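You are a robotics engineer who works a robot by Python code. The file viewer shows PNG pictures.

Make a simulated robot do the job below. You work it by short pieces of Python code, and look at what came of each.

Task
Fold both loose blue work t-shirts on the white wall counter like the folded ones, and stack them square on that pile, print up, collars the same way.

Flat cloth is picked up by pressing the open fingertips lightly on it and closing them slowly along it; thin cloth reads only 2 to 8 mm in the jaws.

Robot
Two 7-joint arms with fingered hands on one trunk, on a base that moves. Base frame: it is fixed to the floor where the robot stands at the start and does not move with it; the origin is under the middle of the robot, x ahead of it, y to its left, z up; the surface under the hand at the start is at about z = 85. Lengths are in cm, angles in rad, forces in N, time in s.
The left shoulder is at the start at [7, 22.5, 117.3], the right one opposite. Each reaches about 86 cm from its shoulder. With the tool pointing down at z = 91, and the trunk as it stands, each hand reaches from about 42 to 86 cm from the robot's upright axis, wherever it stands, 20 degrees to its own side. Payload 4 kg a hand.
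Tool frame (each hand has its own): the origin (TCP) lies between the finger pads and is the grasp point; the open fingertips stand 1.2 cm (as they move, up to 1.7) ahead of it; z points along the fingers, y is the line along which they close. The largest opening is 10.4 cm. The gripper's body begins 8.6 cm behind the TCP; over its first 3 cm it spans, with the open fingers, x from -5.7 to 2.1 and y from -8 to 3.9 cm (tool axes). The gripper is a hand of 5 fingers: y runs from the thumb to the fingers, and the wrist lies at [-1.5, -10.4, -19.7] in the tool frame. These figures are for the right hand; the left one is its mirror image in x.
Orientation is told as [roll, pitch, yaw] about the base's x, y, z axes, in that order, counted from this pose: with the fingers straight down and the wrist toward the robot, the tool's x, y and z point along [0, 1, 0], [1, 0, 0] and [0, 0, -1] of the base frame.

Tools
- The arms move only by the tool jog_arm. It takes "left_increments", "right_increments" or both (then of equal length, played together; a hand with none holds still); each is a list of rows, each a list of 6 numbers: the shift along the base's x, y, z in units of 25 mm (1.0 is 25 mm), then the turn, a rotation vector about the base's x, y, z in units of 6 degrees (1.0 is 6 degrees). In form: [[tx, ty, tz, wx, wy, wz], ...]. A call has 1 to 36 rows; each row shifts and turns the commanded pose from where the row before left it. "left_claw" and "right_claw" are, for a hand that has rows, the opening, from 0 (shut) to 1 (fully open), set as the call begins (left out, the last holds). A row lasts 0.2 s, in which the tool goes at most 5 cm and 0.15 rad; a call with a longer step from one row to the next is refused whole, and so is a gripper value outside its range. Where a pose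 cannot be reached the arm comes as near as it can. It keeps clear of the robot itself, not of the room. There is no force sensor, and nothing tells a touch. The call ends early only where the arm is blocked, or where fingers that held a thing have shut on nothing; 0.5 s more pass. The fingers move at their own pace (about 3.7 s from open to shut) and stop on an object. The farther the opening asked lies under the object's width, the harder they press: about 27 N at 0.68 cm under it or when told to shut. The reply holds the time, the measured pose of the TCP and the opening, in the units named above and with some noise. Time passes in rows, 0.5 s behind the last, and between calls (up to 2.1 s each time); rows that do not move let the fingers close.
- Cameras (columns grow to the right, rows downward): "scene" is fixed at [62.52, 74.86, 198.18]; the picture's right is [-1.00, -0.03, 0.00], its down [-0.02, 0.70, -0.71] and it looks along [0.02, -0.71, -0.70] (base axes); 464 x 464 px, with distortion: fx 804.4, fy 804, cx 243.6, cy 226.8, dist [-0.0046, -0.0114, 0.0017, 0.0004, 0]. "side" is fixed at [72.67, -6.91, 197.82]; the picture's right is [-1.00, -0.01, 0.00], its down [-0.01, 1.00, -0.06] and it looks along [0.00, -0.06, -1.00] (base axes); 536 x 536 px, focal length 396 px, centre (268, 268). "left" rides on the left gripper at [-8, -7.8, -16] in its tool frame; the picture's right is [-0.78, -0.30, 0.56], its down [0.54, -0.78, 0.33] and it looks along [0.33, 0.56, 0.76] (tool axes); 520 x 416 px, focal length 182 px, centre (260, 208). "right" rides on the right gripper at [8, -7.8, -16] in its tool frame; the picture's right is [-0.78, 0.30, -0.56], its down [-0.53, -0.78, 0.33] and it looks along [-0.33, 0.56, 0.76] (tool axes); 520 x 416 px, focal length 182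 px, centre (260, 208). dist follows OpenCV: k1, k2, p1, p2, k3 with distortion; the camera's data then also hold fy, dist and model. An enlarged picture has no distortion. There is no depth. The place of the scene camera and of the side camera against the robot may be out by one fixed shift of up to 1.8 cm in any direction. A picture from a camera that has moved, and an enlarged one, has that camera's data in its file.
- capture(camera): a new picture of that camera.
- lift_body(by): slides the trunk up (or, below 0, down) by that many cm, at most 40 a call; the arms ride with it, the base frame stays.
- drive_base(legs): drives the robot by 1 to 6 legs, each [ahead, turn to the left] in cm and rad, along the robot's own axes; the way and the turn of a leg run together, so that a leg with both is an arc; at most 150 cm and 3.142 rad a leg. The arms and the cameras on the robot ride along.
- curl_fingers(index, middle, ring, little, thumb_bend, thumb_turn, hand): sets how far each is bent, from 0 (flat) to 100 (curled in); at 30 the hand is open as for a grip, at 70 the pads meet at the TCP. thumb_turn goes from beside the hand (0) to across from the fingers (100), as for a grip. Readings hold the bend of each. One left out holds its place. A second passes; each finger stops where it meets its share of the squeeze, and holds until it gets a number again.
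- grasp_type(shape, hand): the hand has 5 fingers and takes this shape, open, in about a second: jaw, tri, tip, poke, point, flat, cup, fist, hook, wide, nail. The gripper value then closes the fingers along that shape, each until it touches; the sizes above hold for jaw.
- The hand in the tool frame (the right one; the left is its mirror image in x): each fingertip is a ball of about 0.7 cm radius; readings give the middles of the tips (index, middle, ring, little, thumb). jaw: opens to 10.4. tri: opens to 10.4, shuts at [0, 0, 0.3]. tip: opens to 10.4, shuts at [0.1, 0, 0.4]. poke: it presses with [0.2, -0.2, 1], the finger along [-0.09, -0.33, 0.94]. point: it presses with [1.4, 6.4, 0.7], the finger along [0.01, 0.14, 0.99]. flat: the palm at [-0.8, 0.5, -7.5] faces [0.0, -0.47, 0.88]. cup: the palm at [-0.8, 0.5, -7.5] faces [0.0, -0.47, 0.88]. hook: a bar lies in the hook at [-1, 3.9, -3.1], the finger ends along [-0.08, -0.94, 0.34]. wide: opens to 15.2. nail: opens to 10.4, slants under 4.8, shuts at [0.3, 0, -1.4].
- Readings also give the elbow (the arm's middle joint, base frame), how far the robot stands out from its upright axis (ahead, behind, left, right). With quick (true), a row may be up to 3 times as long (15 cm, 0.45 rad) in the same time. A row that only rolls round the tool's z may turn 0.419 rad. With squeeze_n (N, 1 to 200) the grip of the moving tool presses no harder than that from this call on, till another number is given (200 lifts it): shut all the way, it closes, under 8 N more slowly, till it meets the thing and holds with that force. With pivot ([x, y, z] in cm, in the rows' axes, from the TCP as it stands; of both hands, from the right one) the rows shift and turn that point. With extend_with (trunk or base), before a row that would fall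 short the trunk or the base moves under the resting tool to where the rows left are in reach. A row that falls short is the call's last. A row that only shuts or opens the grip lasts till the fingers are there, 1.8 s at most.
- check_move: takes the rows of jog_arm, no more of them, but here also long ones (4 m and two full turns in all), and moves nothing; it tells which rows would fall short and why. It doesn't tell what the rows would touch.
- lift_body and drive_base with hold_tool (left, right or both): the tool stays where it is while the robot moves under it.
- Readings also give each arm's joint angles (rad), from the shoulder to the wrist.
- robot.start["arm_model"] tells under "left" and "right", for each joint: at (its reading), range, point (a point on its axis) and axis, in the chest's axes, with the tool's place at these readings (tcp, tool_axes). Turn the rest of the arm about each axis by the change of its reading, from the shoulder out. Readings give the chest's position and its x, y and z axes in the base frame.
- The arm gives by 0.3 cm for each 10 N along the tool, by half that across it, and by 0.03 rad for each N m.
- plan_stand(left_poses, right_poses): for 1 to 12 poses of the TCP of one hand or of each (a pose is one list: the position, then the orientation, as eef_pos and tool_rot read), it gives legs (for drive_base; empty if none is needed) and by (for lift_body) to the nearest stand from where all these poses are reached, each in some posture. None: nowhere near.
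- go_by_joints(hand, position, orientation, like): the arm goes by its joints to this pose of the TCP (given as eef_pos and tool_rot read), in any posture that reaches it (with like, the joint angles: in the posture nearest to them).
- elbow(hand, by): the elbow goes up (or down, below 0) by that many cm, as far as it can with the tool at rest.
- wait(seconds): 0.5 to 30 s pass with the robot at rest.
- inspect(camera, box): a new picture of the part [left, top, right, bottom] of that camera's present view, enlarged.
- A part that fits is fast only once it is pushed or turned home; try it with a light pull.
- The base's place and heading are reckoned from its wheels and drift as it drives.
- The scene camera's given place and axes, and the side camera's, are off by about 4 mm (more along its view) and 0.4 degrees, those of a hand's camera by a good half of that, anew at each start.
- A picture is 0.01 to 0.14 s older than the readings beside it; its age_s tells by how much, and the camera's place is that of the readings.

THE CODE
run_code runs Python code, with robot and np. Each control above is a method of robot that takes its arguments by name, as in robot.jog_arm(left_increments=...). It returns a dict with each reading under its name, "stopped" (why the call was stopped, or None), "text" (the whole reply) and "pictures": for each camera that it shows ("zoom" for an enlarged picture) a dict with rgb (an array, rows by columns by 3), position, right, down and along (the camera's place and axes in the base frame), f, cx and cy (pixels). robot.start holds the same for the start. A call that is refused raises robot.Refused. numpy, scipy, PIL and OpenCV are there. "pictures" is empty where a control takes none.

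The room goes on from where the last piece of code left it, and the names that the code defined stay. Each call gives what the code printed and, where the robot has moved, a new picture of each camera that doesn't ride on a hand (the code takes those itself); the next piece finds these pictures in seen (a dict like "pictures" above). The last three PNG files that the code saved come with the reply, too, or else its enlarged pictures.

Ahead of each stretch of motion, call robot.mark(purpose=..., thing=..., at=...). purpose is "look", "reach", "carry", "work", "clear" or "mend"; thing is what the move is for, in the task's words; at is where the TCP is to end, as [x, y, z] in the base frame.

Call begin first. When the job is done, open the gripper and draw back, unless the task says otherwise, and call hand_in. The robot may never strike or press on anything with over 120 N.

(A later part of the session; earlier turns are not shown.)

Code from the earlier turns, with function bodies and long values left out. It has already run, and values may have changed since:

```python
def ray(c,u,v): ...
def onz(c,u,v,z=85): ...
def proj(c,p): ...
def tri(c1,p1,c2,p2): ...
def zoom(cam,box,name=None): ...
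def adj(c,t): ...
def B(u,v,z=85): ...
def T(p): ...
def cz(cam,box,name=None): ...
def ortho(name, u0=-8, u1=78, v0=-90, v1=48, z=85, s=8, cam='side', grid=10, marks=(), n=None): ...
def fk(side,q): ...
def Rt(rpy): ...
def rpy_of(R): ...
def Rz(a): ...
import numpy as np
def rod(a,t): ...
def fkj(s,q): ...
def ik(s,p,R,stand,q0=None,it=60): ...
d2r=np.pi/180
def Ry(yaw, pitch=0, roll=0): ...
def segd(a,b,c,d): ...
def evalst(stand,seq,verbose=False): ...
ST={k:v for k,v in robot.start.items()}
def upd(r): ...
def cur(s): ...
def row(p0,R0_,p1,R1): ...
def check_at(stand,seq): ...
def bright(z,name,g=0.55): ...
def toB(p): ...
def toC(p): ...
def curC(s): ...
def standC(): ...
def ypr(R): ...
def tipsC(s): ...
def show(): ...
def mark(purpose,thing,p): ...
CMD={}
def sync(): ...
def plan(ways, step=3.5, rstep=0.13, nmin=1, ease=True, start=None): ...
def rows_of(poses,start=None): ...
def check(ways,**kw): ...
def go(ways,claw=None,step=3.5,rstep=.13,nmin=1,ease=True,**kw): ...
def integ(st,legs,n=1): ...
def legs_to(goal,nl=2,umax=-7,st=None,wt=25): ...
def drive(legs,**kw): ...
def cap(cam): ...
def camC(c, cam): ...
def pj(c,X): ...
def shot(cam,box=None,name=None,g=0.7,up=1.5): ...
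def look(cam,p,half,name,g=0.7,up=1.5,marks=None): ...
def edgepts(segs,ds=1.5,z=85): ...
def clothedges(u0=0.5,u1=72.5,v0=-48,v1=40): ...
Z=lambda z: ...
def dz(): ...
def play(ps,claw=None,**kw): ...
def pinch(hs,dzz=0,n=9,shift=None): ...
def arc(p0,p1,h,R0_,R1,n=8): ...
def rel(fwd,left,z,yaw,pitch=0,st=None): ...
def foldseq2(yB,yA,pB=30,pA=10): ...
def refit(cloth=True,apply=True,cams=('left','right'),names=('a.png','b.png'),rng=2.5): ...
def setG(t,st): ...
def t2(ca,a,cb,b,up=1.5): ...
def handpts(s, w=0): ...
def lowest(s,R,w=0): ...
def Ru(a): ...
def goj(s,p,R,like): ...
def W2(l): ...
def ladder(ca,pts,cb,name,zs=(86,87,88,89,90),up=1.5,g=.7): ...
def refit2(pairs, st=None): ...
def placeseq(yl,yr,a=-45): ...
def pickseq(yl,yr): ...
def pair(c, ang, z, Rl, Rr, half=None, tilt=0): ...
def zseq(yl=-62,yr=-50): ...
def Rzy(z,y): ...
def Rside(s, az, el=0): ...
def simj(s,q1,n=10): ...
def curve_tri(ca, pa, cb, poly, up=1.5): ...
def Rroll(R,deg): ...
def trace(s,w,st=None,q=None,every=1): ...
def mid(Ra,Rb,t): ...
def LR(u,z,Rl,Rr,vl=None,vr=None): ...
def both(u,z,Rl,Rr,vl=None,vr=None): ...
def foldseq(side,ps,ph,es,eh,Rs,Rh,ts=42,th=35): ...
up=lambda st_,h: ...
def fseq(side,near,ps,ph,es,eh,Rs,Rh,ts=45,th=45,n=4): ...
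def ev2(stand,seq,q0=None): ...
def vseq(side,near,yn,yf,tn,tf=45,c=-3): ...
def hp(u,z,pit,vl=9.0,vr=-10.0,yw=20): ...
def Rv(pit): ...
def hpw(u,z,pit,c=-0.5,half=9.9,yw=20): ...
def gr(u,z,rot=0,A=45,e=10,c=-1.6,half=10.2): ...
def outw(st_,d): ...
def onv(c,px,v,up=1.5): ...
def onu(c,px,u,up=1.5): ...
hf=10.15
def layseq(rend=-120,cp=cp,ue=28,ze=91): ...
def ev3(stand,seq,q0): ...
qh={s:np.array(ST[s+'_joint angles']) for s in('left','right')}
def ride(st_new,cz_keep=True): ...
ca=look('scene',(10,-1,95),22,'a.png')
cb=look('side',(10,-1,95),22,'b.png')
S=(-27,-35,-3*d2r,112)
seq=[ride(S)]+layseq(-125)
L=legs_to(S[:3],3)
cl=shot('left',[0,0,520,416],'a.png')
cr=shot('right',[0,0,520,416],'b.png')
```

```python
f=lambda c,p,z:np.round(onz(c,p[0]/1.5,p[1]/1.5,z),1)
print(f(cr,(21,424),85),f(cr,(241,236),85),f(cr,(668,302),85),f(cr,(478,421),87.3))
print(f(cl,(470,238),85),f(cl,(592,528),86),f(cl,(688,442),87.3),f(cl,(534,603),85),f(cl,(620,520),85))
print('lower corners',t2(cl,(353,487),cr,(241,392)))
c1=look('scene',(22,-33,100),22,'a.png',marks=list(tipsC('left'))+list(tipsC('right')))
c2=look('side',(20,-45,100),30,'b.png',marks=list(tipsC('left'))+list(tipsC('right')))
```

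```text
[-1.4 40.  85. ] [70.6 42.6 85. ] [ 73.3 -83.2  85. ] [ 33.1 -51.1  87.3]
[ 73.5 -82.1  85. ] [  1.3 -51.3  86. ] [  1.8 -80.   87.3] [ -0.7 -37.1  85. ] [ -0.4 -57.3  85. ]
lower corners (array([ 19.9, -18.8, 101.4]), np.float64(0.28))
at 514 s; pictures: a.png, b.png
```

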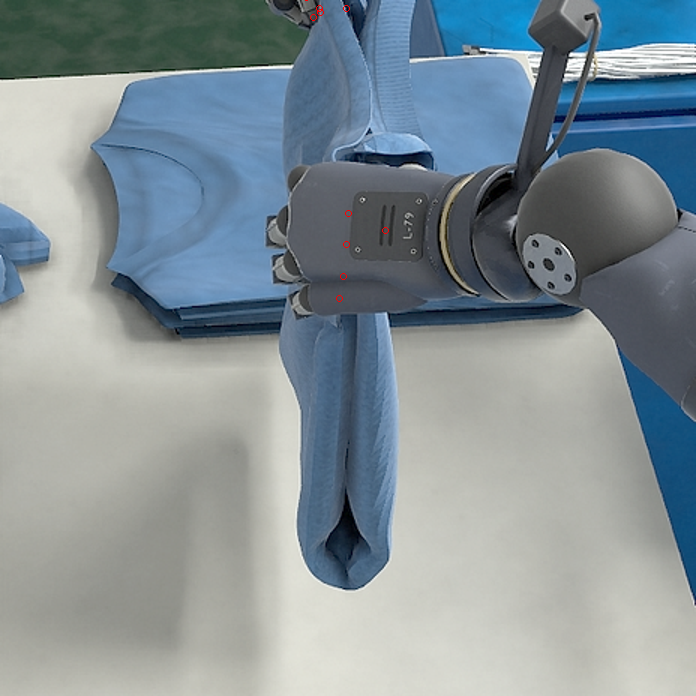

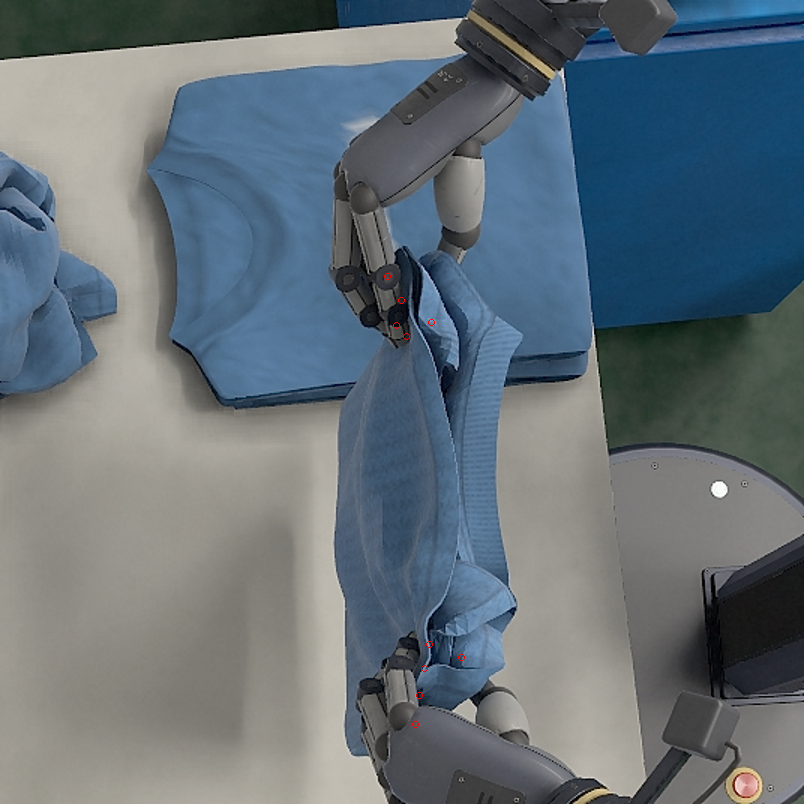

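```python
print('left low',t2(c1,(345,590),cl,(353,487)))
for v in(-18.5,-19.5):print(onv(c1,(345,590),v),onv(c1,(298,535),v),onv(c1,(393,545),v))
for u in(21,22,23):print('R low',onu(cr,(431,490),u),'L low',onu(cl,(353,487),u))
print('side L low',[f(c2,(352,755),z) for z in(93,95)])
print('neck R',t2(c2,(521,335),cl,(657,334)),t2(c2,(521,335),cr,(285,415)))
print('neck L',t2(c2,(516,603),cr,(143,325)))
```

```text
left low (array([ 22.3, -19.9,  91.6]), np.float64(2.65))
[ 23.8 -18.5  93.9] [ 26.8 -18.5  99.2] [ 21.1 -18.5  97.7]
[ 23.6 -19.5  92.7] [ 26.6 -19.5  98. ] [ 20.9 -19.5  96.6]
R low [ 21.  -46.7  84.9] L low [ 21.  -19.4  91.6]
R low [ 22.  -46.2  76.8] L low [ 22.  -19.9  83.8]
R low [ 23.  -45.8  68.7] L low [ 23.  -20.5  76. ]
side L low [array([ 25.6, -19.7,  93. ]), array([ 25.9, -19.5,  95. ])]
neck R (array([ 16.9, -40.9, 121.9]), np.float64(0.33)) (array([ 16.9, -40.7, 122. ]), np.float64(0.5))
neck L (array([ 18.7, -25.1, 121.6]), np.float64(0.75))
at 514 s; pictures: none, as the robot has not moved
```

```python
for rot in(-120,-130,-140,-150):
    g_=gr(27,91,rot,c=-65.1,half=hf)
    print(rot,[(s,lowest(s,g_[s][1],1.0),lowest(s,g_[s][1],4),lowest(s,g_[s][1],7)) for s in g_], 'y',np.round(g_['right'][1][:,1],2),'z',np.round(g_['right'][1][:,2],2),'wrist',np.round(g_['right'][1]@[-1.5,-10.4,-19.7],1))
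def grs(u,z,rot,c,sk=0,half=hf):
    g_=gr(u,z,rot,c=c,half=half)
    g_['left'][0][0]-=sk;g_['right'][0][0]+=sk
    return g_
def W(seq):return {s:[h[s] for h in seq] for s in seq[0]}
for rend in(-130,-140,-150):
    seq=[grs(9,119.5,-80,-58),grs(2.5,117,-82,-65.3),grs(2.2,113.5,-86,-65.3),grs(9,110,-95,-65.3,.2),grs(16.5,103,-108,-65.2,.3),grs(22.5,96.5,(-108+rend)/2,-65.1,.4),grs(26.4,91.5,rend,-65.1,.5)]
    print(rend,check(W(seq)))
for s in('left','right'):trace(s,W(seq),every=2)
```

```text
-120 [('left', (np.float64(-3.55), 3), (np.float64(-4.45), 3), (np.float64(-5.35), 3)), ('right', (np.float64(-3.55), 3), (np.float64(-4.45), 3), (np.float64(-5.35), 3))] y [ 0.79  0.12 -0.6 ] z [-0.5   0.7  -0.52] wrist [  1.1 -16.1  15.5]
-130 [('left', (np.float64(-4.02), 5), (np.float64(-4.64), 3), (np.float64(-5.73), 3)), ('right', (np.float64(-4.02), 5), (np.float64(-4.64), 3), (np.float64(-5.73), 3))] y [ 0.68  0.12 -0.73] z [-0.58  0.7  -0.42] wrist [  3.7 -16.1  15.1]
-140 [('left', (np.float64(-4.54), 5), (np.float64(-5.16), 5), (np.float64(-5.96), 3)), ('right', (np.float64(-4.54), 5), (np.float64(-5.16), 5), (np.float64(-5.96), 3))] y [ 0.54  0.12 -0.83] z [-0.65  0.7  -0.31] wrist [  6.3 -16.1  14.2]
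-150 [('left', (np.float64(-4.95), 5), (np.float64(-5.64), 5), (np.float64(-6.32), 5)), ('right', (np.float64(-4.95), 5), (np.float64(-5.64), 5), (np.float64(-6.32), 5))] y [ 0.39  0.12 -0.91] z [-0.69  0.7  -0.2 ] wrist [  8.7 -16.1  12.9]
-130 every row is in reach
-140 every row is in reach
-150 right hand would fall short: row 25 (row 25: joint 6 at its end (1 is at the shoulder); short by 0.5 cm and 0.035 rad; no clear posture reaches the last pose from here; it does with the base 10.0 cm ahead and 0.0 to the left; it does with the tool turned by [-0.052, -0.227, -0.471] rad about the base axes; with extend_with the robot looks for a place from which the rows are in reach)
[ 22.6 -24.4 119.2] 0.0 [ 2.41  1.08 -1.92  1.98  2.02 -0.79  1.04] elb [ -6.2  14.4 124.3] wr [ 13.6  -8.3 131.8]
[ 19.8 -30.6 119.4] 0.0 [ 2.48  0.96 -1.95  2.09  1.9  -0.71  1.32] elb [ -5.   12.  127.7] wr [ 10.7 -14.4 132. ]
[ 16.5 -36.5 119.5] 0.0 [ 2.55  0.8  -1.96  2.16  1.77 -0.64  1.64] elb [ -4.2   8.4 131.8] wr [  7.5 -20.4 132.1]
[ 13.  -42.2 119.5] 0.0 [ 2.63  0.62 -1.94  2.2   1.65 -0.61  1.95] elb [ -4.2   3.7 136. ] wr [  3.8 -26.1 132.1]
[  9.1 -47.7 119.5] 0.0 [ 2.7   0.43 -1.88  2.19  1.58 -0.61  2.22] elb [ -4.8  -1.9 139.5] wr [ -0.1 -31.6 132. ]
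[  4.9 -52.9 118.7] 0.0 [ 2.75  0.25 -1.81  2.16  1.55 -0.63  2.44] elb [ -5.9  -7.6 141.8] wr [ -4.1 -36.8 131.4]
[  2.2 -55.2 114.1] 0.0 [ 2.74  0.13 -1.8   2.2   1.41 -0.6   2.71] elb [ -5.5 -11.7 142.1] wr [ -5.8 -39.1 127.4]
[  7.1 -55.2 110.8] 0.0 [ 2.58  0.13 -1.93  2.12  1.42 -0.49  2.59] elb [ -0.7 -11.6 139.5] wr [  1.  -39.1 125.1]
[ 12.4 -55.1 106.9] 0.0 [ 2.4   0.13 -2.03  1.98  1.59 -0.41  2.32] elb [  4.  -11.5 135.7] wr [  8.3 -39.  121.9]
[ 17.  -55.  102.2] 0.0 [ 2.14  0.16 -2.01  1.8   1.84 -0.46  1.93] elb [  9.4 -10.6 128.9] wr [ 15.4 -38.9 117.7]
[ 21.1 -55.   97.7] 0.0 [ 1.83  0.18 -1.88  1.51  2.11 -0.69  1.56] elb [ 13.1 -10.4 119.8] wr [ 23.5 -38.9 113. ]
[ 24.2 -55.   93.9] 0.0 [ 1.62  0.11 -1.78  1.18  2.3  -0.93  1.34] elb [ 14.2 -12.8 113.3] wr [ 30.3 -38.9 108.2]
[ 25.9 -55.   91.5] 0.0 [ 1.51  0.01 -1.74  0.89  2.41 -1.14  1.24] elb [ 14.  -16.1 109.6] wr [ 34.5 -38.9 104.4]
[ 22.3 -44.9 119.2] 0.0 [ 1.93  0.98 -1.34  1.99  1.72 -0.99  1.29] elb [ -1.8 -85.3 119.4] wr [ 12.7 -60.7 131.8]
[ 19.6 -50.9 119.4] 0.0 [ 1.92  1.17 -1.29  2.04  1.86 -1.04  1.13] elb [ -6.9 -88.5 117.5] wr [ 10.1 -66.9 131.9]
[ 16.4 -56.8 119.5] 0.0 [ 1.91  1.36 -1.24  2.06  2.01 -1.11  0.96] elb [-12.3 -90.6 115.5] wr [  7.1 -72.8 132. ]
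[ 12.9 -62.5 119.5] 0.0 [ 1.92  1.53 -1.21  2.05  2.16 -1.2   0.78] elb [-17.8 -91.6 113.7] wr [  3.6 -78.5 132. ]
[  9.1 -68.  119.5] 0.0 [ 1.93  1.68 -1.19  2.    2.28 -1.32  0.62] elb [-22.6 -91.5 112. ] wr [ -0.1 -84.1 132. ]
[  4.9 -73.2 118.7] 0.0 [ 1.95  1.82 -1.18  1.94  2.36 -1.47  0.49] elb [-26.8 -90.9 110.3] wr [ -4.1 -89.2 131.4]
[  2.2 -75.4 114.1] 0.0 [ 1.93  1.95 -1.27  1.96  2.38 -1.51  0.38] elb [-30.6 -89.7 108.8] wr [ -5.8 -91.5 127.4]
[  7.5 -75.4 110.8] 0.0 [ 1.84  1.81 -1.36  1.87  2.31 -1.47  0.4 ] elb [-26.2 -91.  110.8] wr [  1.3 -91.5 125.1]
[ 12.9 -75.4 106.9] 0.0 [ 1.76  1.63 -1.44  1.72  2.26 -1.44  0.41] elb [-20.7 -91.7 112.2] wr [  8.8 -91.5 121.9]
[ 17.6 -75.3 102.2] 0.0 [ 1.68  1.45 -1.53  1.53  2.25 -1.45  0.41] elb [-14.6 -91.2 112.7] wr [ 16.1 -91.4 117.7]
[ 21.9 -75.3  97.7] 0.0 [ 1.61  1.2  -1.6   1.21  2.26 -1.58  0.42] elb [ -6.7 -89.  112.5] wr [ 24.2 -91.3 113. ]
[ 25.1 -75.2  93.9] 0.0 [ 1.54  0.93 -1.66  0.78  2.29 -1.78  0.38] elb [  1.  -84.2 111.1] wr [ 31.1 -91.3 108.2]
[ 26.9 -75.2  91.5] 0.6 [ 1.55  0.61 -2.31  0.28  2.8  -1.95  0.2 ] elb [  7.5 -77.  110. ] wr [ 34.8 -91.1 104.7]
at 514 s; pictures: scene, side
```

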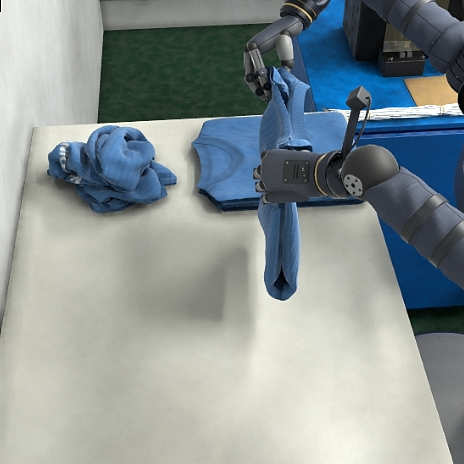

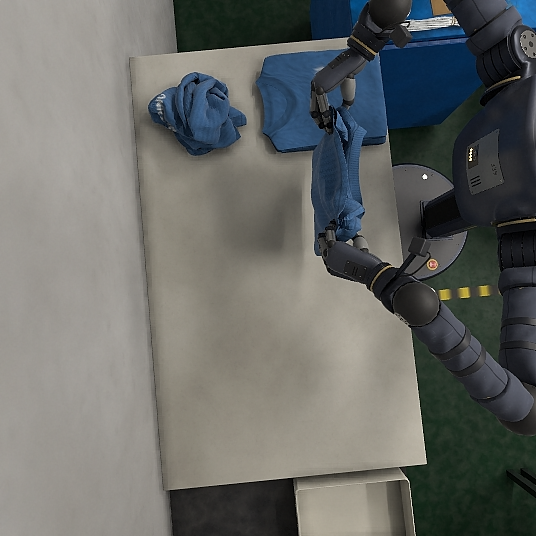

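```python
seq=[grs(9,119,-80,-58),grs(2.4,115.6,-84,-65.3)]
mark('carry','folded t-shirt 1 onto the pile',(26.4,-65.1,91.5))
go(W(seq),step=2.6,rstep=.09)
show()
c1=look('scene',(8,-62,97),24,'a.png')
cl=shot('left',[0,0,520,416],'b.png');cr=shot('right',[0,0,520,416],'c.png')
```

```text
t 517.6 stopped None stand [-26.3  -35.94  -1.25 112.02]
  left [  2.41 -55.15 115.47] [ -6.93  -0.97 -44.92] w 0.8 q [2.604, 0.173, -1.677, 2.196, 1.405, -0.775, 2.627]
  right [  2.42 -75.41 115.48] [ 7.28 -1.09 44.81] w 0.0 q [1.932, 1.93, -1.237, 1.95, 2.388, -1.513, 0.401]
at 518 s; pictures: scene, side, a.png, b.png, c.png
```

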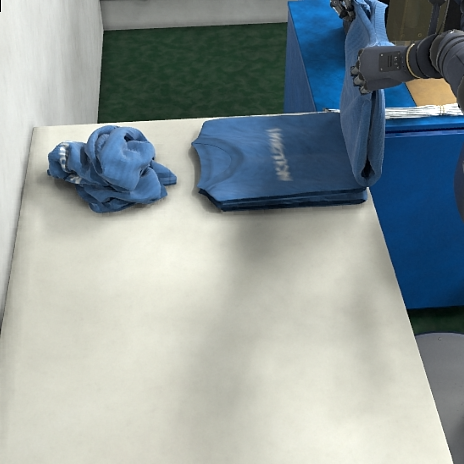

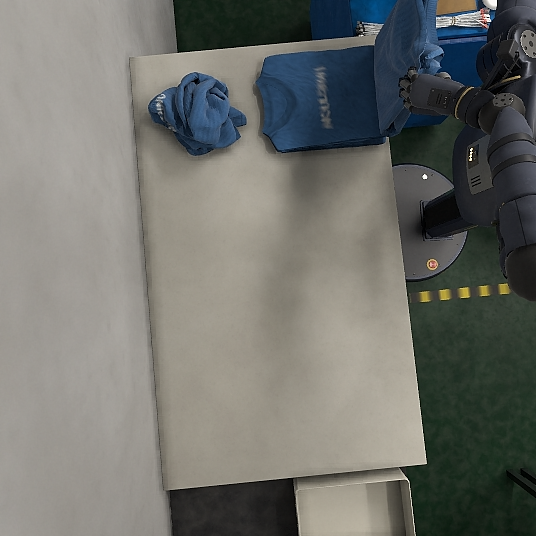

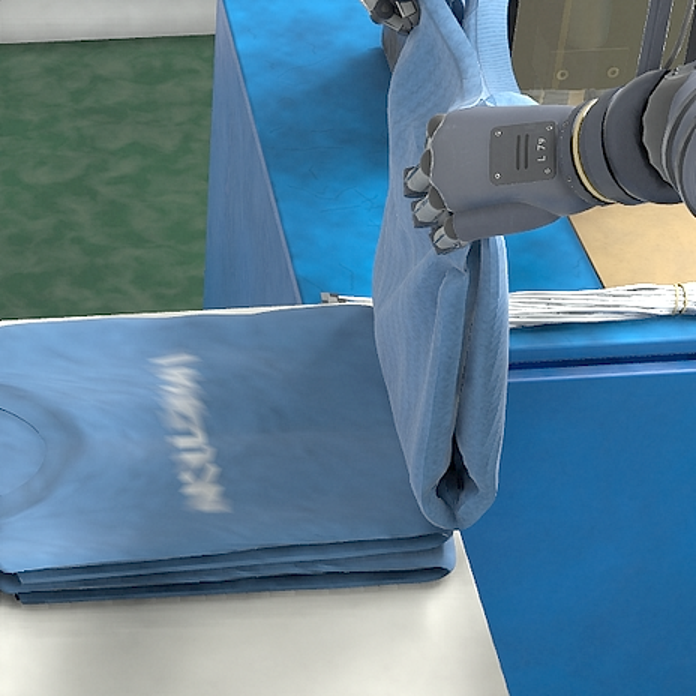

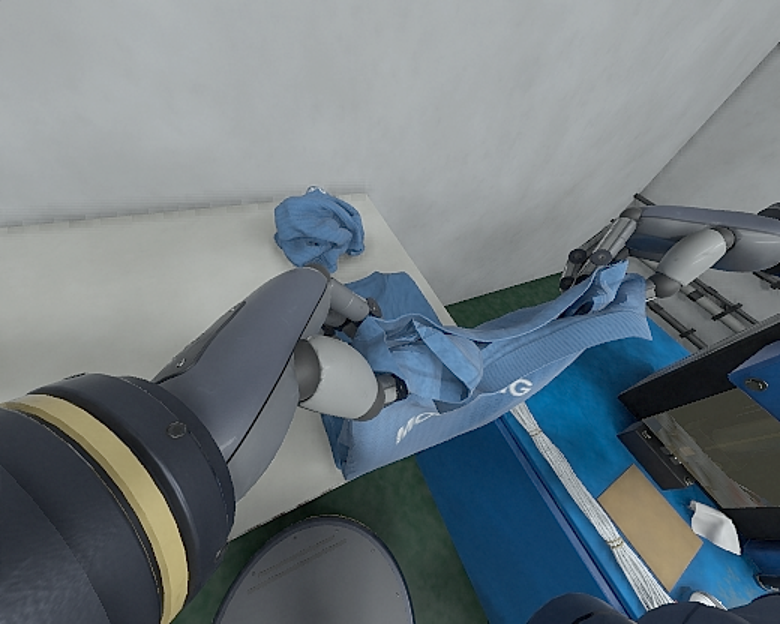

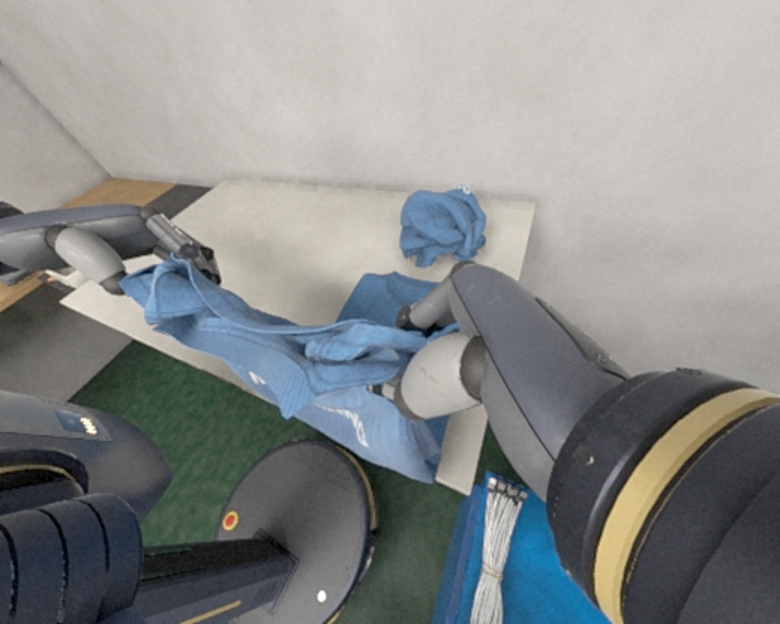

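```python
print(onv(c1,(458,530),-51.8))
seq=[grs(3.0,113.6,-86,-65.3),grs(7,112,-92,-65.3,.1),grs(12,108.2,-100,-65.25,.2),grs(17,103,-110,-65.2,.3),grs(22,97,-123,-65.15,.4),grs(25.6,92,-135,-65.1,.4)]
r=check(W(seq));print(r)
if 'every' in r:
    go(W(seq),step=1.8,rstep=.07)
    show()
    c1=look('scene',(20,-65,90),22,'a.png')
    ortho('b.png',-6,46,-92,-40,z=89,s=14,grid=5)
    cr=shot('right',[0,0,520,416],'c.png')
```

```text
[  1.5 -51.8  88.8]
every row is in reach
t 523.3 stopped None stand [-26.3  -35.94  -1.25 112.04]
  left [ 25.13 -55.01  92.25] [-10.94 -51.39 -53.11] w 0.82 q [1.564, 0.12, -1.728, 1.192, 2.149, -0.915, 1.361]
  right [ 25.99 -75.26  91.96] [ 11.06 -51.39  53.11] w 0.0 q [1.494, 0.927, -1.63, 0.796, 2.272, -1.696, 0.33]
at 525 s; pictures: scene, side, a.png, b.png, c.png
```

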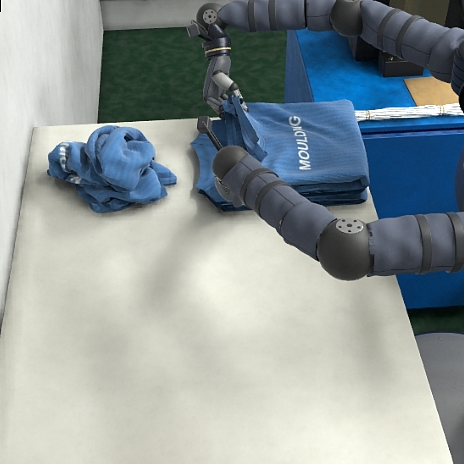

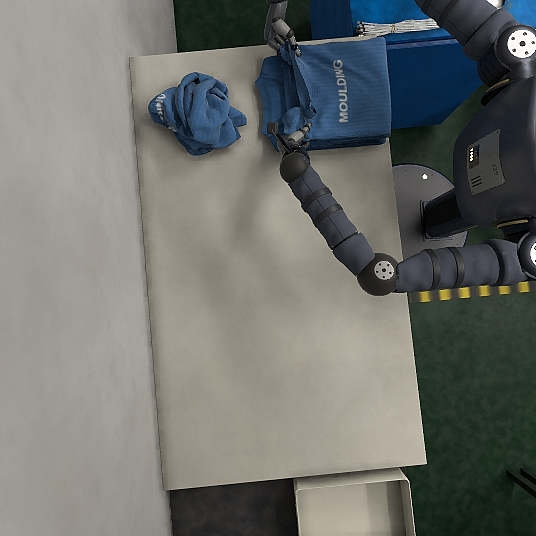

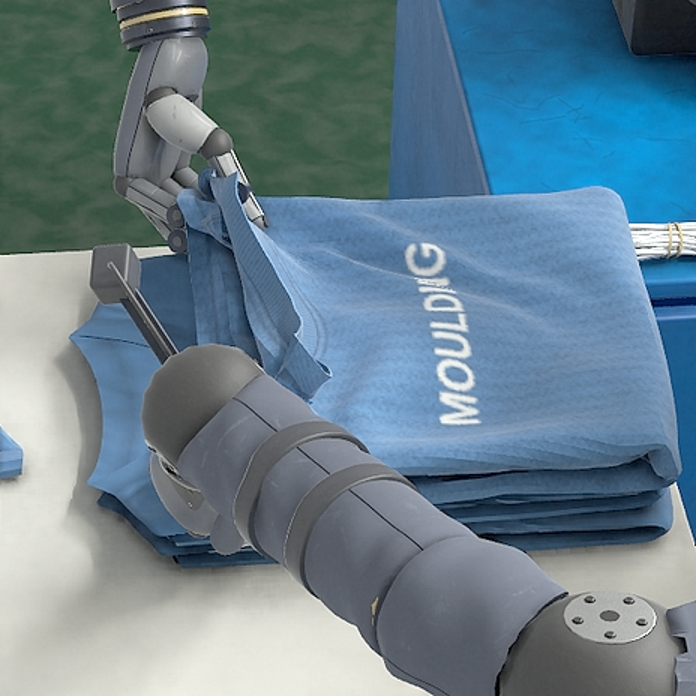

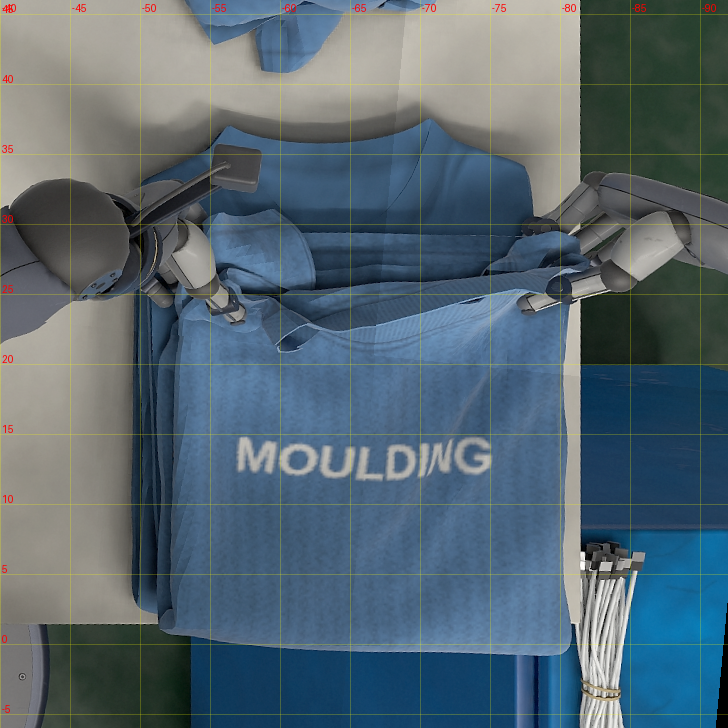

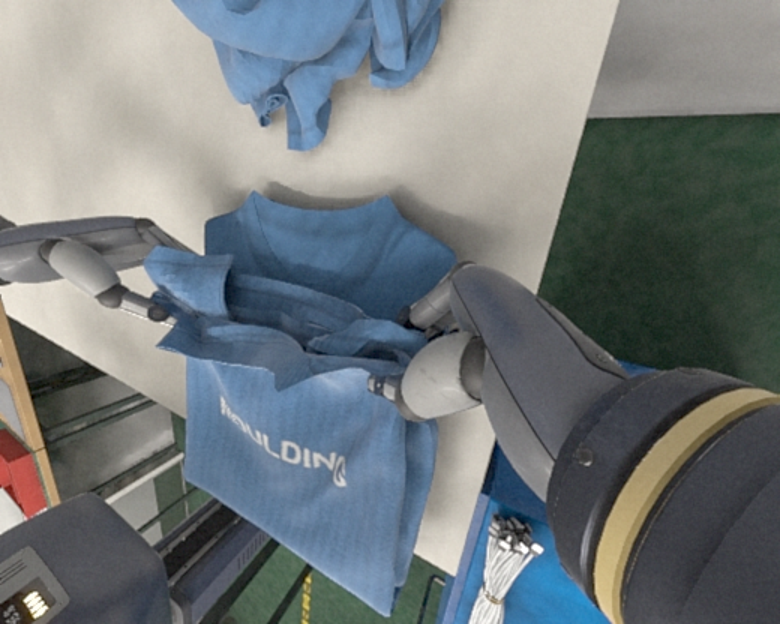

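```python
seq=[grs(28.4,91.8,-132,-64.9,.8)]
r=check(W(seq));print(r)
if 'every' in r:
    go(W(seq),step=.8,rstep=.07)
    show()
    c1=look('scene',(20,-65,90),22,'a.png')
    ortho('b.png',-6,46,-92,-40,z=90,s=14,grid=5)
```

```text
every row is in reach
t 528.4 stopped None stand [-26.31 -35.94  -1.25 112.04]
  left [ 27.61 -54.72  91.81] [-10.42 -48.7  -52.48] w 0.84 q [1.548, 0.099, -1.712, 1.108, 2.129, -0.929, 1.293]
  right [ 29.3  -74.98  91.79] [ 10.78 -48.7   52.83] w 0.0 q [1.484, 0.792, -1.604, 0.567, 2.26, -1.73, 0.236]
at 529 s; pictures: scene, side, a.png, b.png
```

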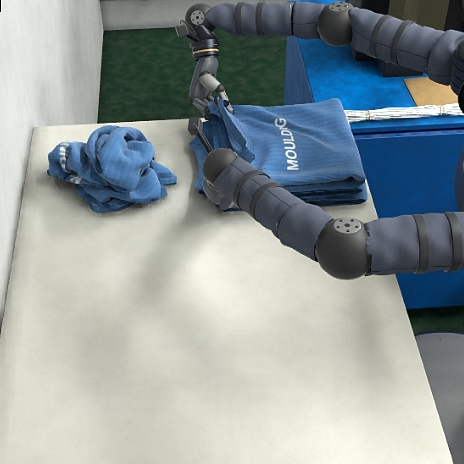

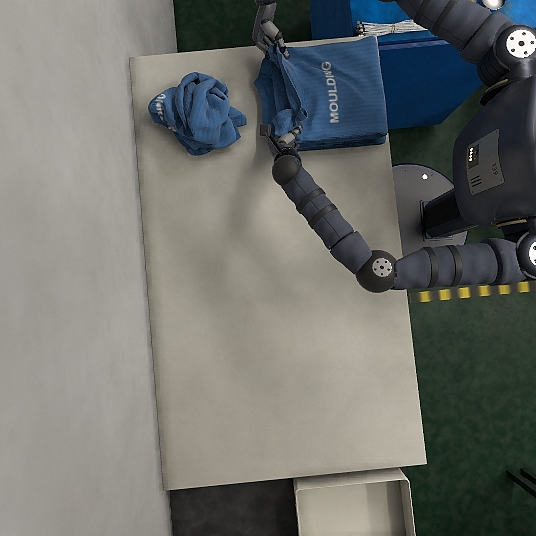

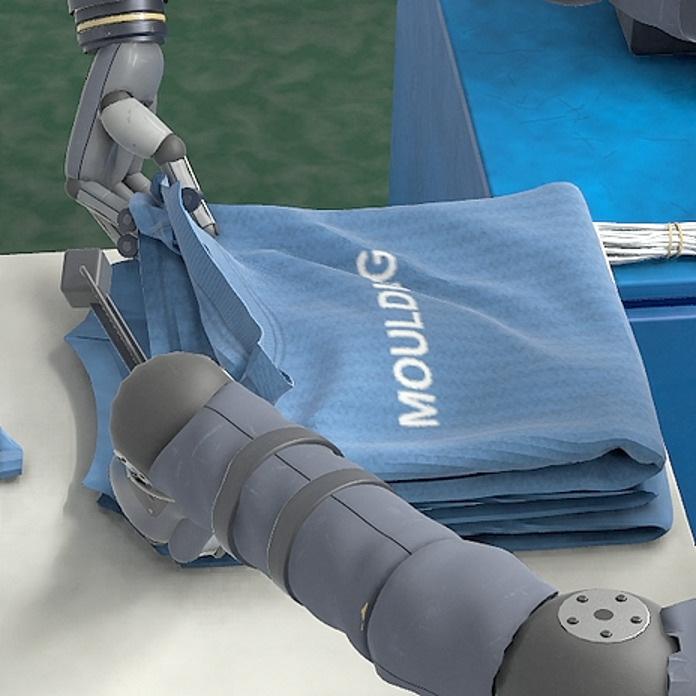

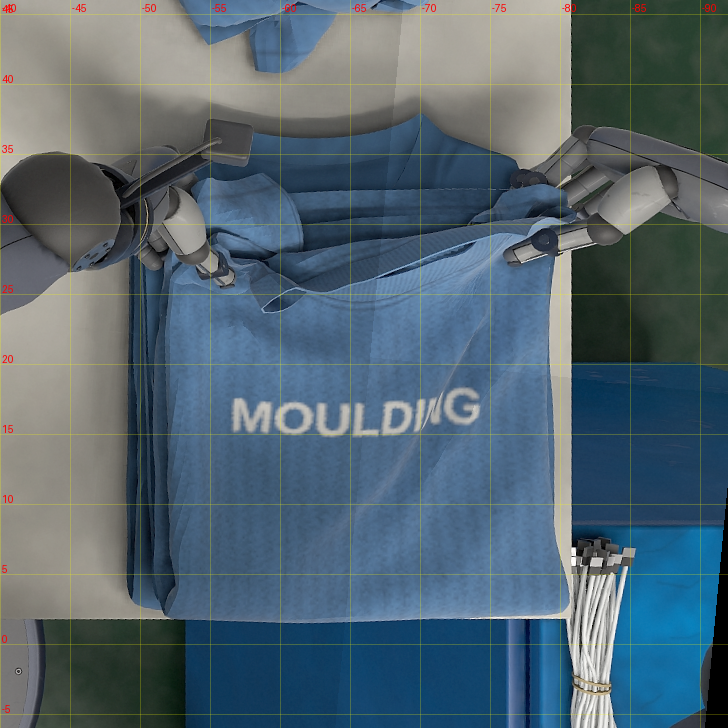

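```python
def shy(st_,d):return {s:(st_[s][0]+d*st_[s][1][:,1],st_[s][1]) for s in st_}
now={s:CMD[s] for s in('left','right')}
o1=shy(now,-1.4)
sw=[grs(32,93.4,-118,-64.9,.6),grs(37,93.8,-100,-64.9,.5,half=10.6)]
r=check(W([o1]+sw+[grs(38,100,-92,-64.9,0,half=13)]));print(r)
if 'every' in r:
    mark('clear','t-shirt 1 on the pile',(37,-64.9,93.8))
    go(W([o1]),claw={'left':4.5,'right':4.5},nmin=7)
    c1=look('scene',(24,-65,90),20,'a.png')
    ortho('b.png',-6,46,-92,-40,z=90,s=14,grid=5)
    cr=shot('right',[0,0,520,416],'c.png');show()
```

```text
every row is in reach
t 530.9 stopped None stand [-26.29 -35.95  -1.25 111.96]
  left [ 26.76 -54.6   93.54] [-10.36 -47.61 -52.48] w 4.62 q [1.6, 0.12, -1.738, 1.171, 2.149, -0.901, 1.328]
  right [ 28.32 -75.09  93.35] [ 10.38 -48.19  52.43] w 4.54 q [1.51, 0.853, -1.597, 0.672, 2.255, -1.717, 0.283]
at 531 s; pictures: scene, side, a.png, b.png, c.png
```

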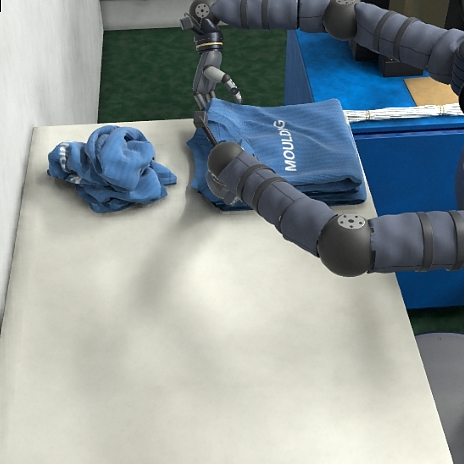

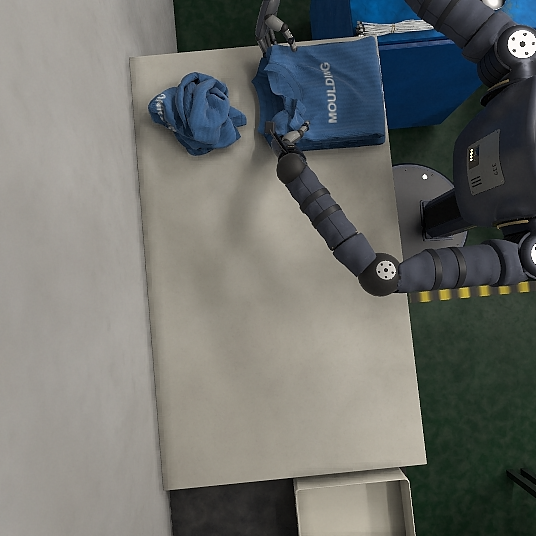

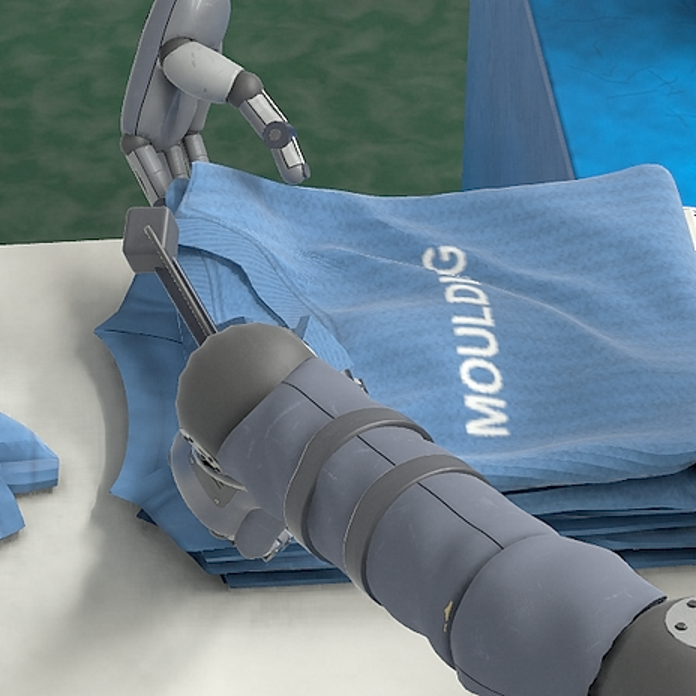

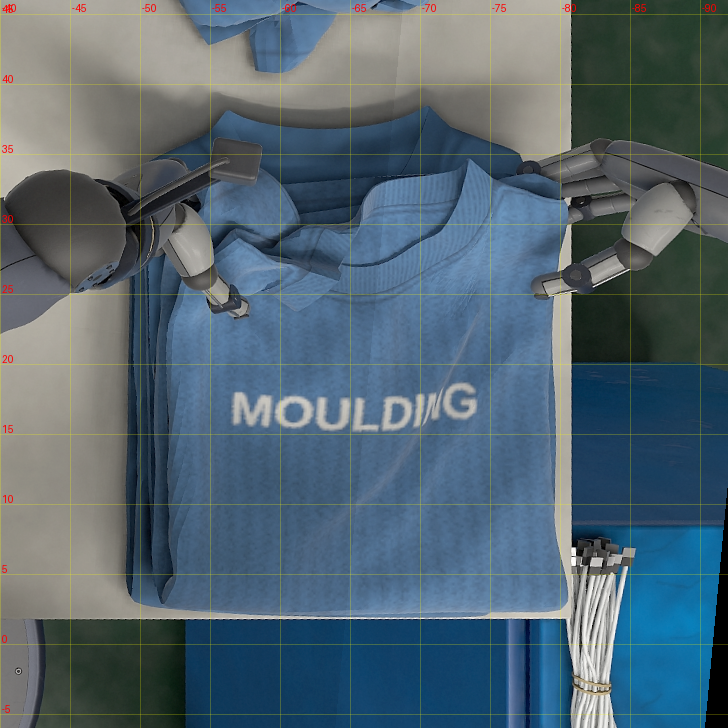

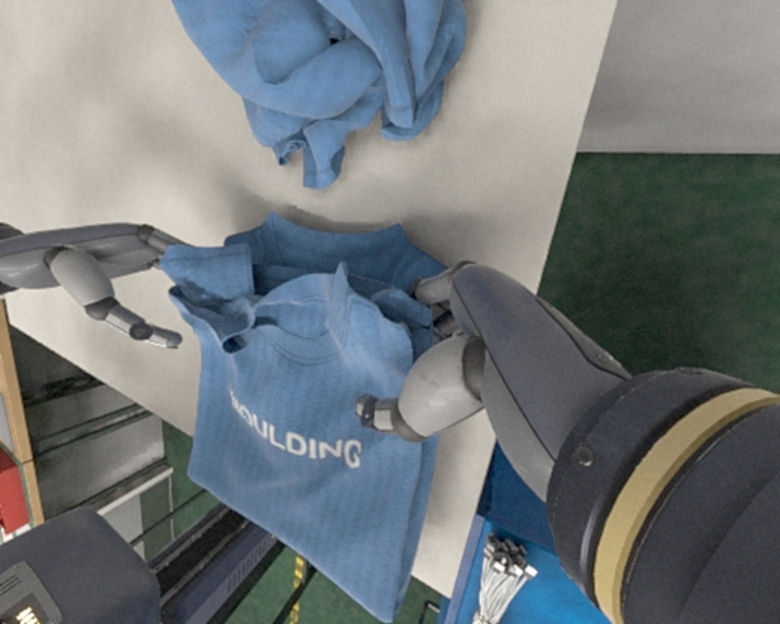

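```python
cl=look('left',(27,-59,93),11,'a.png',marks=tipsC('left'))
cr=look('right',(27,-59,93),9,'b.png',marks=tipsC('left'))
c2=look('side',(27,-60,93),11,'c.png',marks=tipsC('left'))
print(tipsC('left'),tipsC('right'))
```

```text
[[ 28.75 -55.68  91.53]
 [ 27.96 -54.49  90.64]
 [ 28.03 -53.29  89.32]
 [ 27.95 -51.37  89.15]
 [ 24.54 -54.48  95.69]] [[ 30.41 -74.03  91.26]
 [ 29.49 -75.23  90.39]
 [ 29.27 -76.38  89.38]
 [ 29.31 -78.53  89.08]
 [ 26.17 -75.23  95.6 ]]
at 531 s; pictures: a.png, b.png, c.png
```

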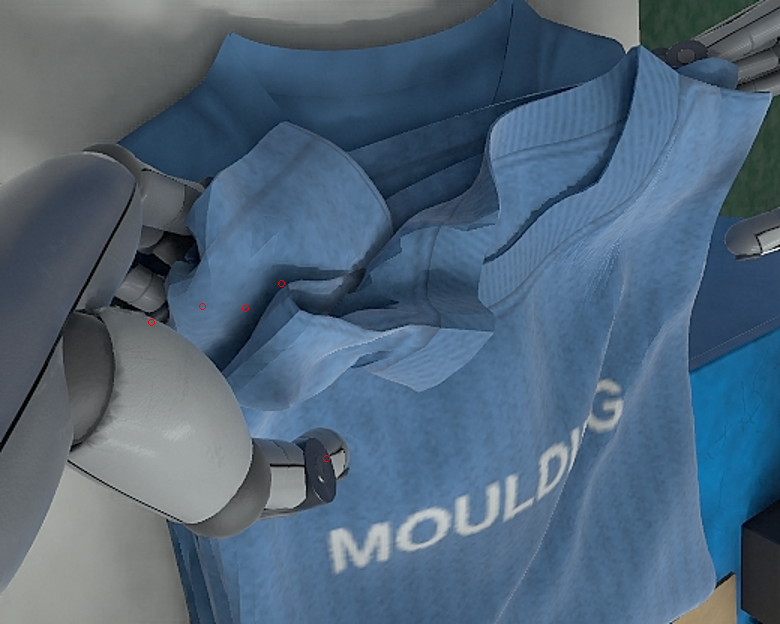

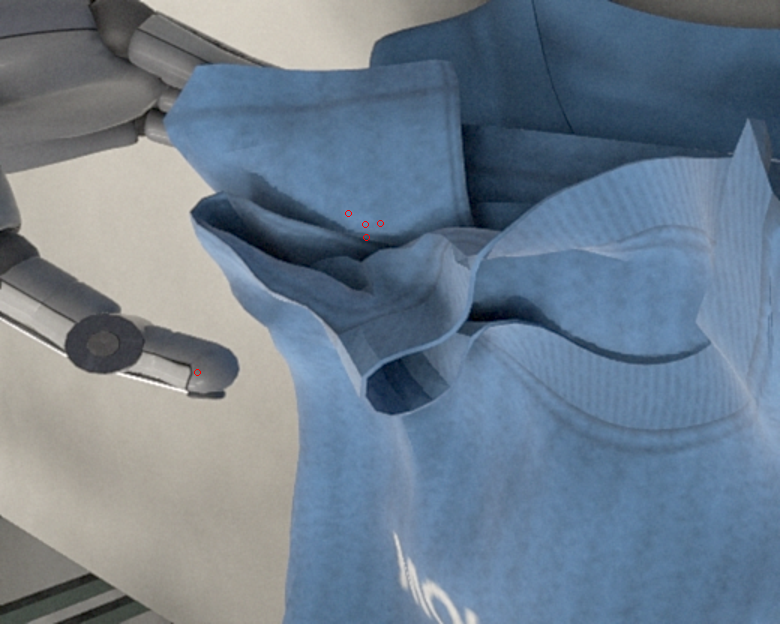

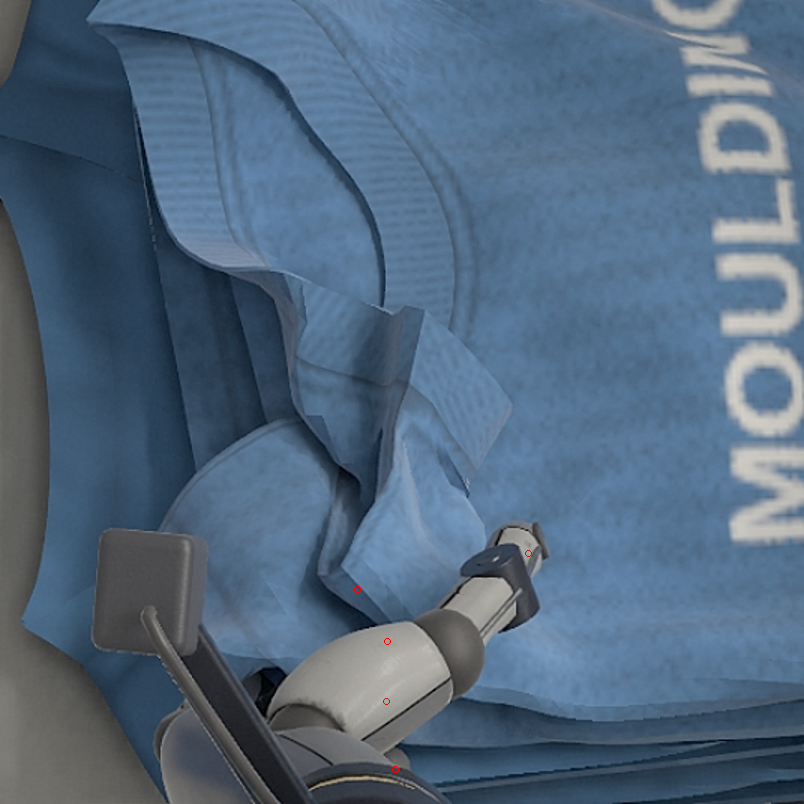

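```python
print('neck',t2(cl,(420,391),c2,(512,408)),t2(cl,(420,391),cr,(385,413)))
print('collar back',t2(cl,(490,331),c2,(420,308)),t2(cr,(470,335),c2,(420,308)))
print('shoulder',t2(cl,(283,290),c2,(322,570)),t2(cr,(197,207),c2,(322,570)))
print('sleeve',t2(cl,(287,123),cr,(450,61)),t2(cl,(287,123),c2,(180,490)))
print('R neck',t2(cl,(640,47),c2,(88,22)),t2(cl,(640,47),cr,(752,120)))
print('front collar',t2(cl,(484,262),c2,(384,300)))
```

```text
neck (array([ 24.3, -59.3,  93.9]), np.float64(0.08)) (array([ 24.1, -59.4,  93.6]), np.float64(0.11))
collar back (array([ 26.6, -61.4,  95.5]), np.float64(0.48)) (array([ 26.9, -62.4,  93.3]), np.float64(0.94))
shoulder (array([ 30.1, -54. ,  96.4]), np.float64(0.53)) (array([ 29.8, -54.7,  95.6]), np.float64(0.59))
sleeve (array([ 34.1, -57.4,  90.2]), np.float64(0.09)) (array([ 32. , -74.4,  55.5]), np.float64(1.78))
R neck (array([ 34.7, -71.4,  93.5]), np.float64(0.11)) (array([ 34.7, -70.9,  93.9]), np.float64(0.07))
front collar (array([ 27.5, -63.4,  92.7]), np.float64(0.5))
at 531 s; pictures: none, as the robot has not moved
```

```python
def gl(u,v,z,rot):return (np.array([u,v,z]),Rv(rot)@Ry(-45,80))
def grr(u,v,z,rot):return (np.array([u,v,z]),Rv(rot)@Ry(45,80))
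wl=[gl(27,-56.6,92.8,-116),gl(31,-57.2,92.2,-102),gl(35,-57,92,-94),gl(38.5,-56,92.6,-90),gl(38.5,-53,99,-85)]
wr=[grr(29.5,-75.5,93,-120),grr(32.5,-76.2,92.8,-106),grr(35.5,-77,92.8,-97),grr(38,-77.5,93.4,-90),grr(38,-78,100,-85)]
ww={'left':wl,'right':wr}
r=check(ww);print(r)
for p,R in wl:print(np.round(p+np.array(ST['left_fingertips'])@R.T,1)[[0,3,4]].tolist())
if 'every' in r:
    go(ww,step=1.5,rstep=.09)
    c1=look('scene',(24,-65,90),20,'a.png')
    ortho('b.png',-6,46,-92,-40,z=90,s=14,grid=5)
    cr=shot('right',[0,0,520,416],'c.png');show()
```

```text
every row is in reach
[[29.4, -57.7, 91.4], [29.3, -53.4, 88.9], [24.3, -56.5, 94.3]]
[[33.7, -58.3, 91.4], [34.2, -54.0, 88.9], [28.0, -57.1, 93.0]]
[[37.8, -58.1, 91.6], [38.6, -53.8, 89.2], [31.9, -56.9, 92.4]]
[[41.3, -57.1, 92.4], [42.3, -52.8, 90.1], [35.4, -55.9, 92.8]]
[[41.3, -54.1, 99.0], [42.5, -49.8, 96.8], [35.4, -52.9, 98.9]]
t 535.9 stopped None stand [-26.31 -35.94  -1.25 112.  ]
  left [ 38.48 -53.06  98.98] [ -6.93  -2.29 -44.98] w 4.56 q [1.81, 0.14, -1.955, 1.244, 1.62, -0.408, 1.422]
  right [ 38.08 -77.86  99.95] [ 7.28 -2.29 44.98] w 4.52 q [1.51, 0.942, -1.365, 0.744, 2.304, -1.272, -0.176]
at 536 s; pictures: scene, side, a.png, b.png, c.png
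```

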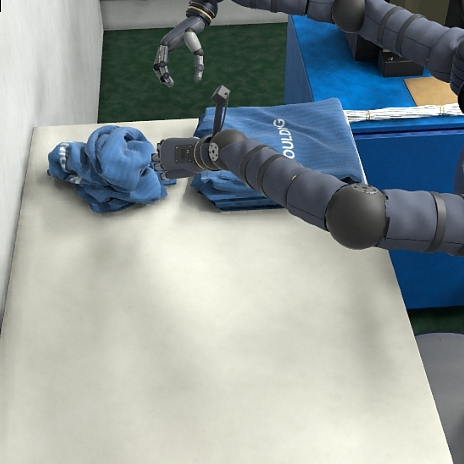

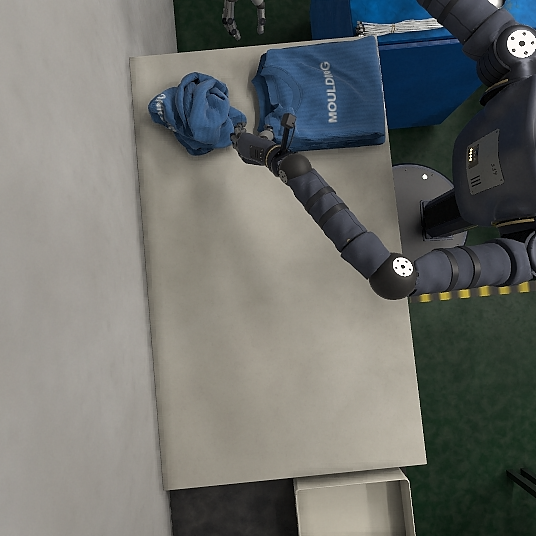

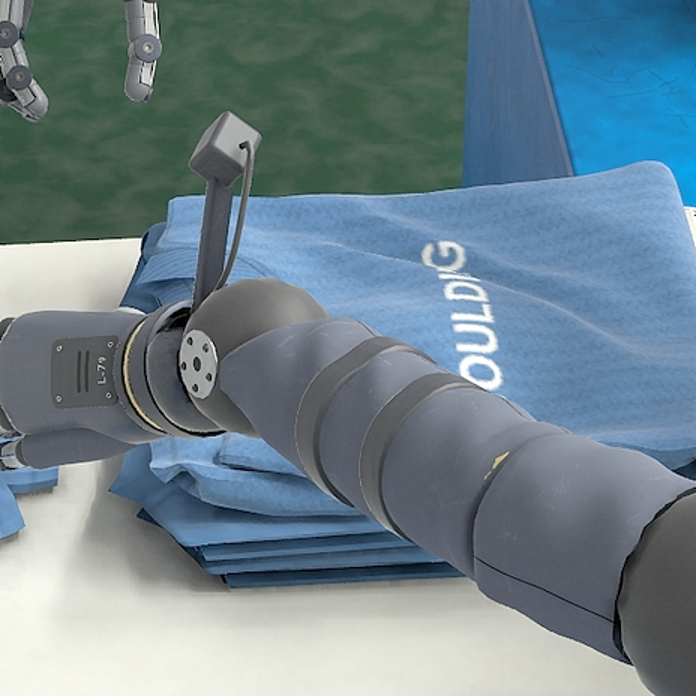

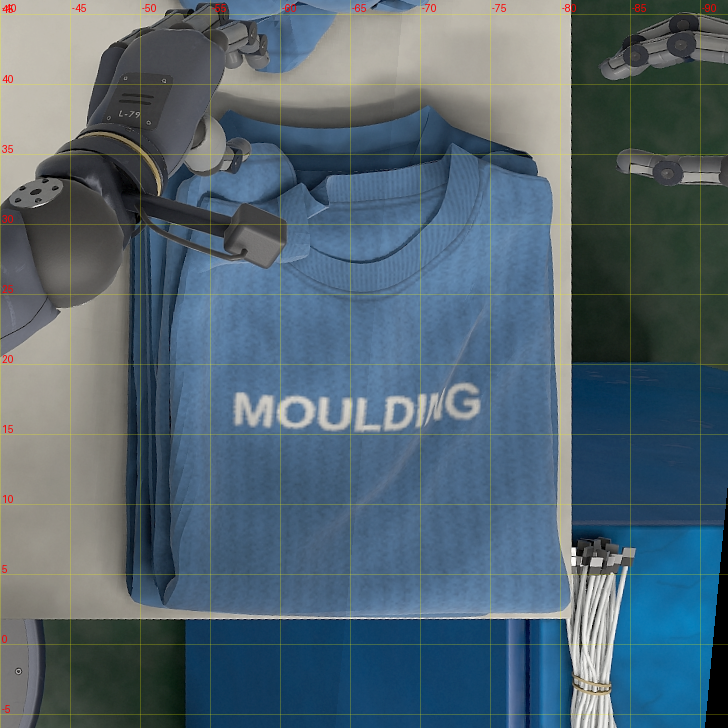

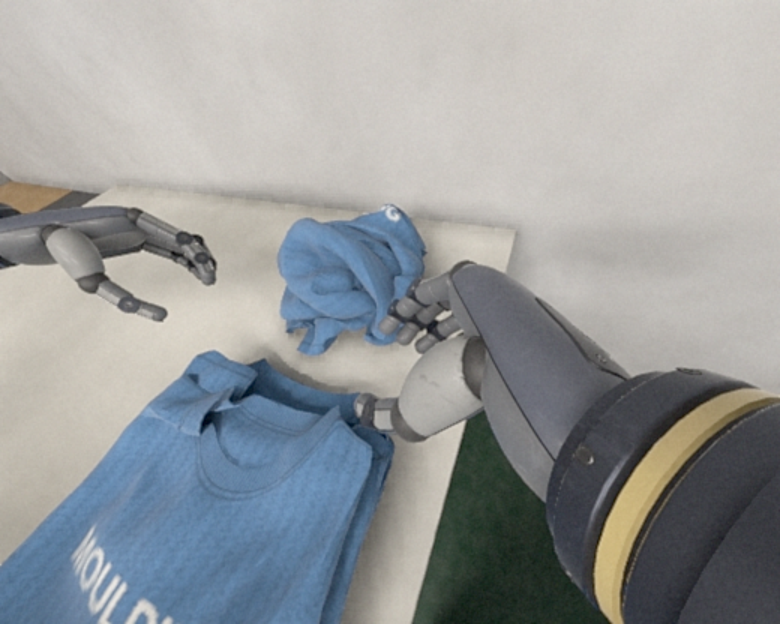

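```python
cl=look('left',(30,-59,92),9,'a.png')
cr=look('right',(30,-59,92),8,'b.png')
c2=look('side',(29,-60,92),10,'c.png')
```

```text
at 536 s; pictures: a.png, b.png, c.png
```

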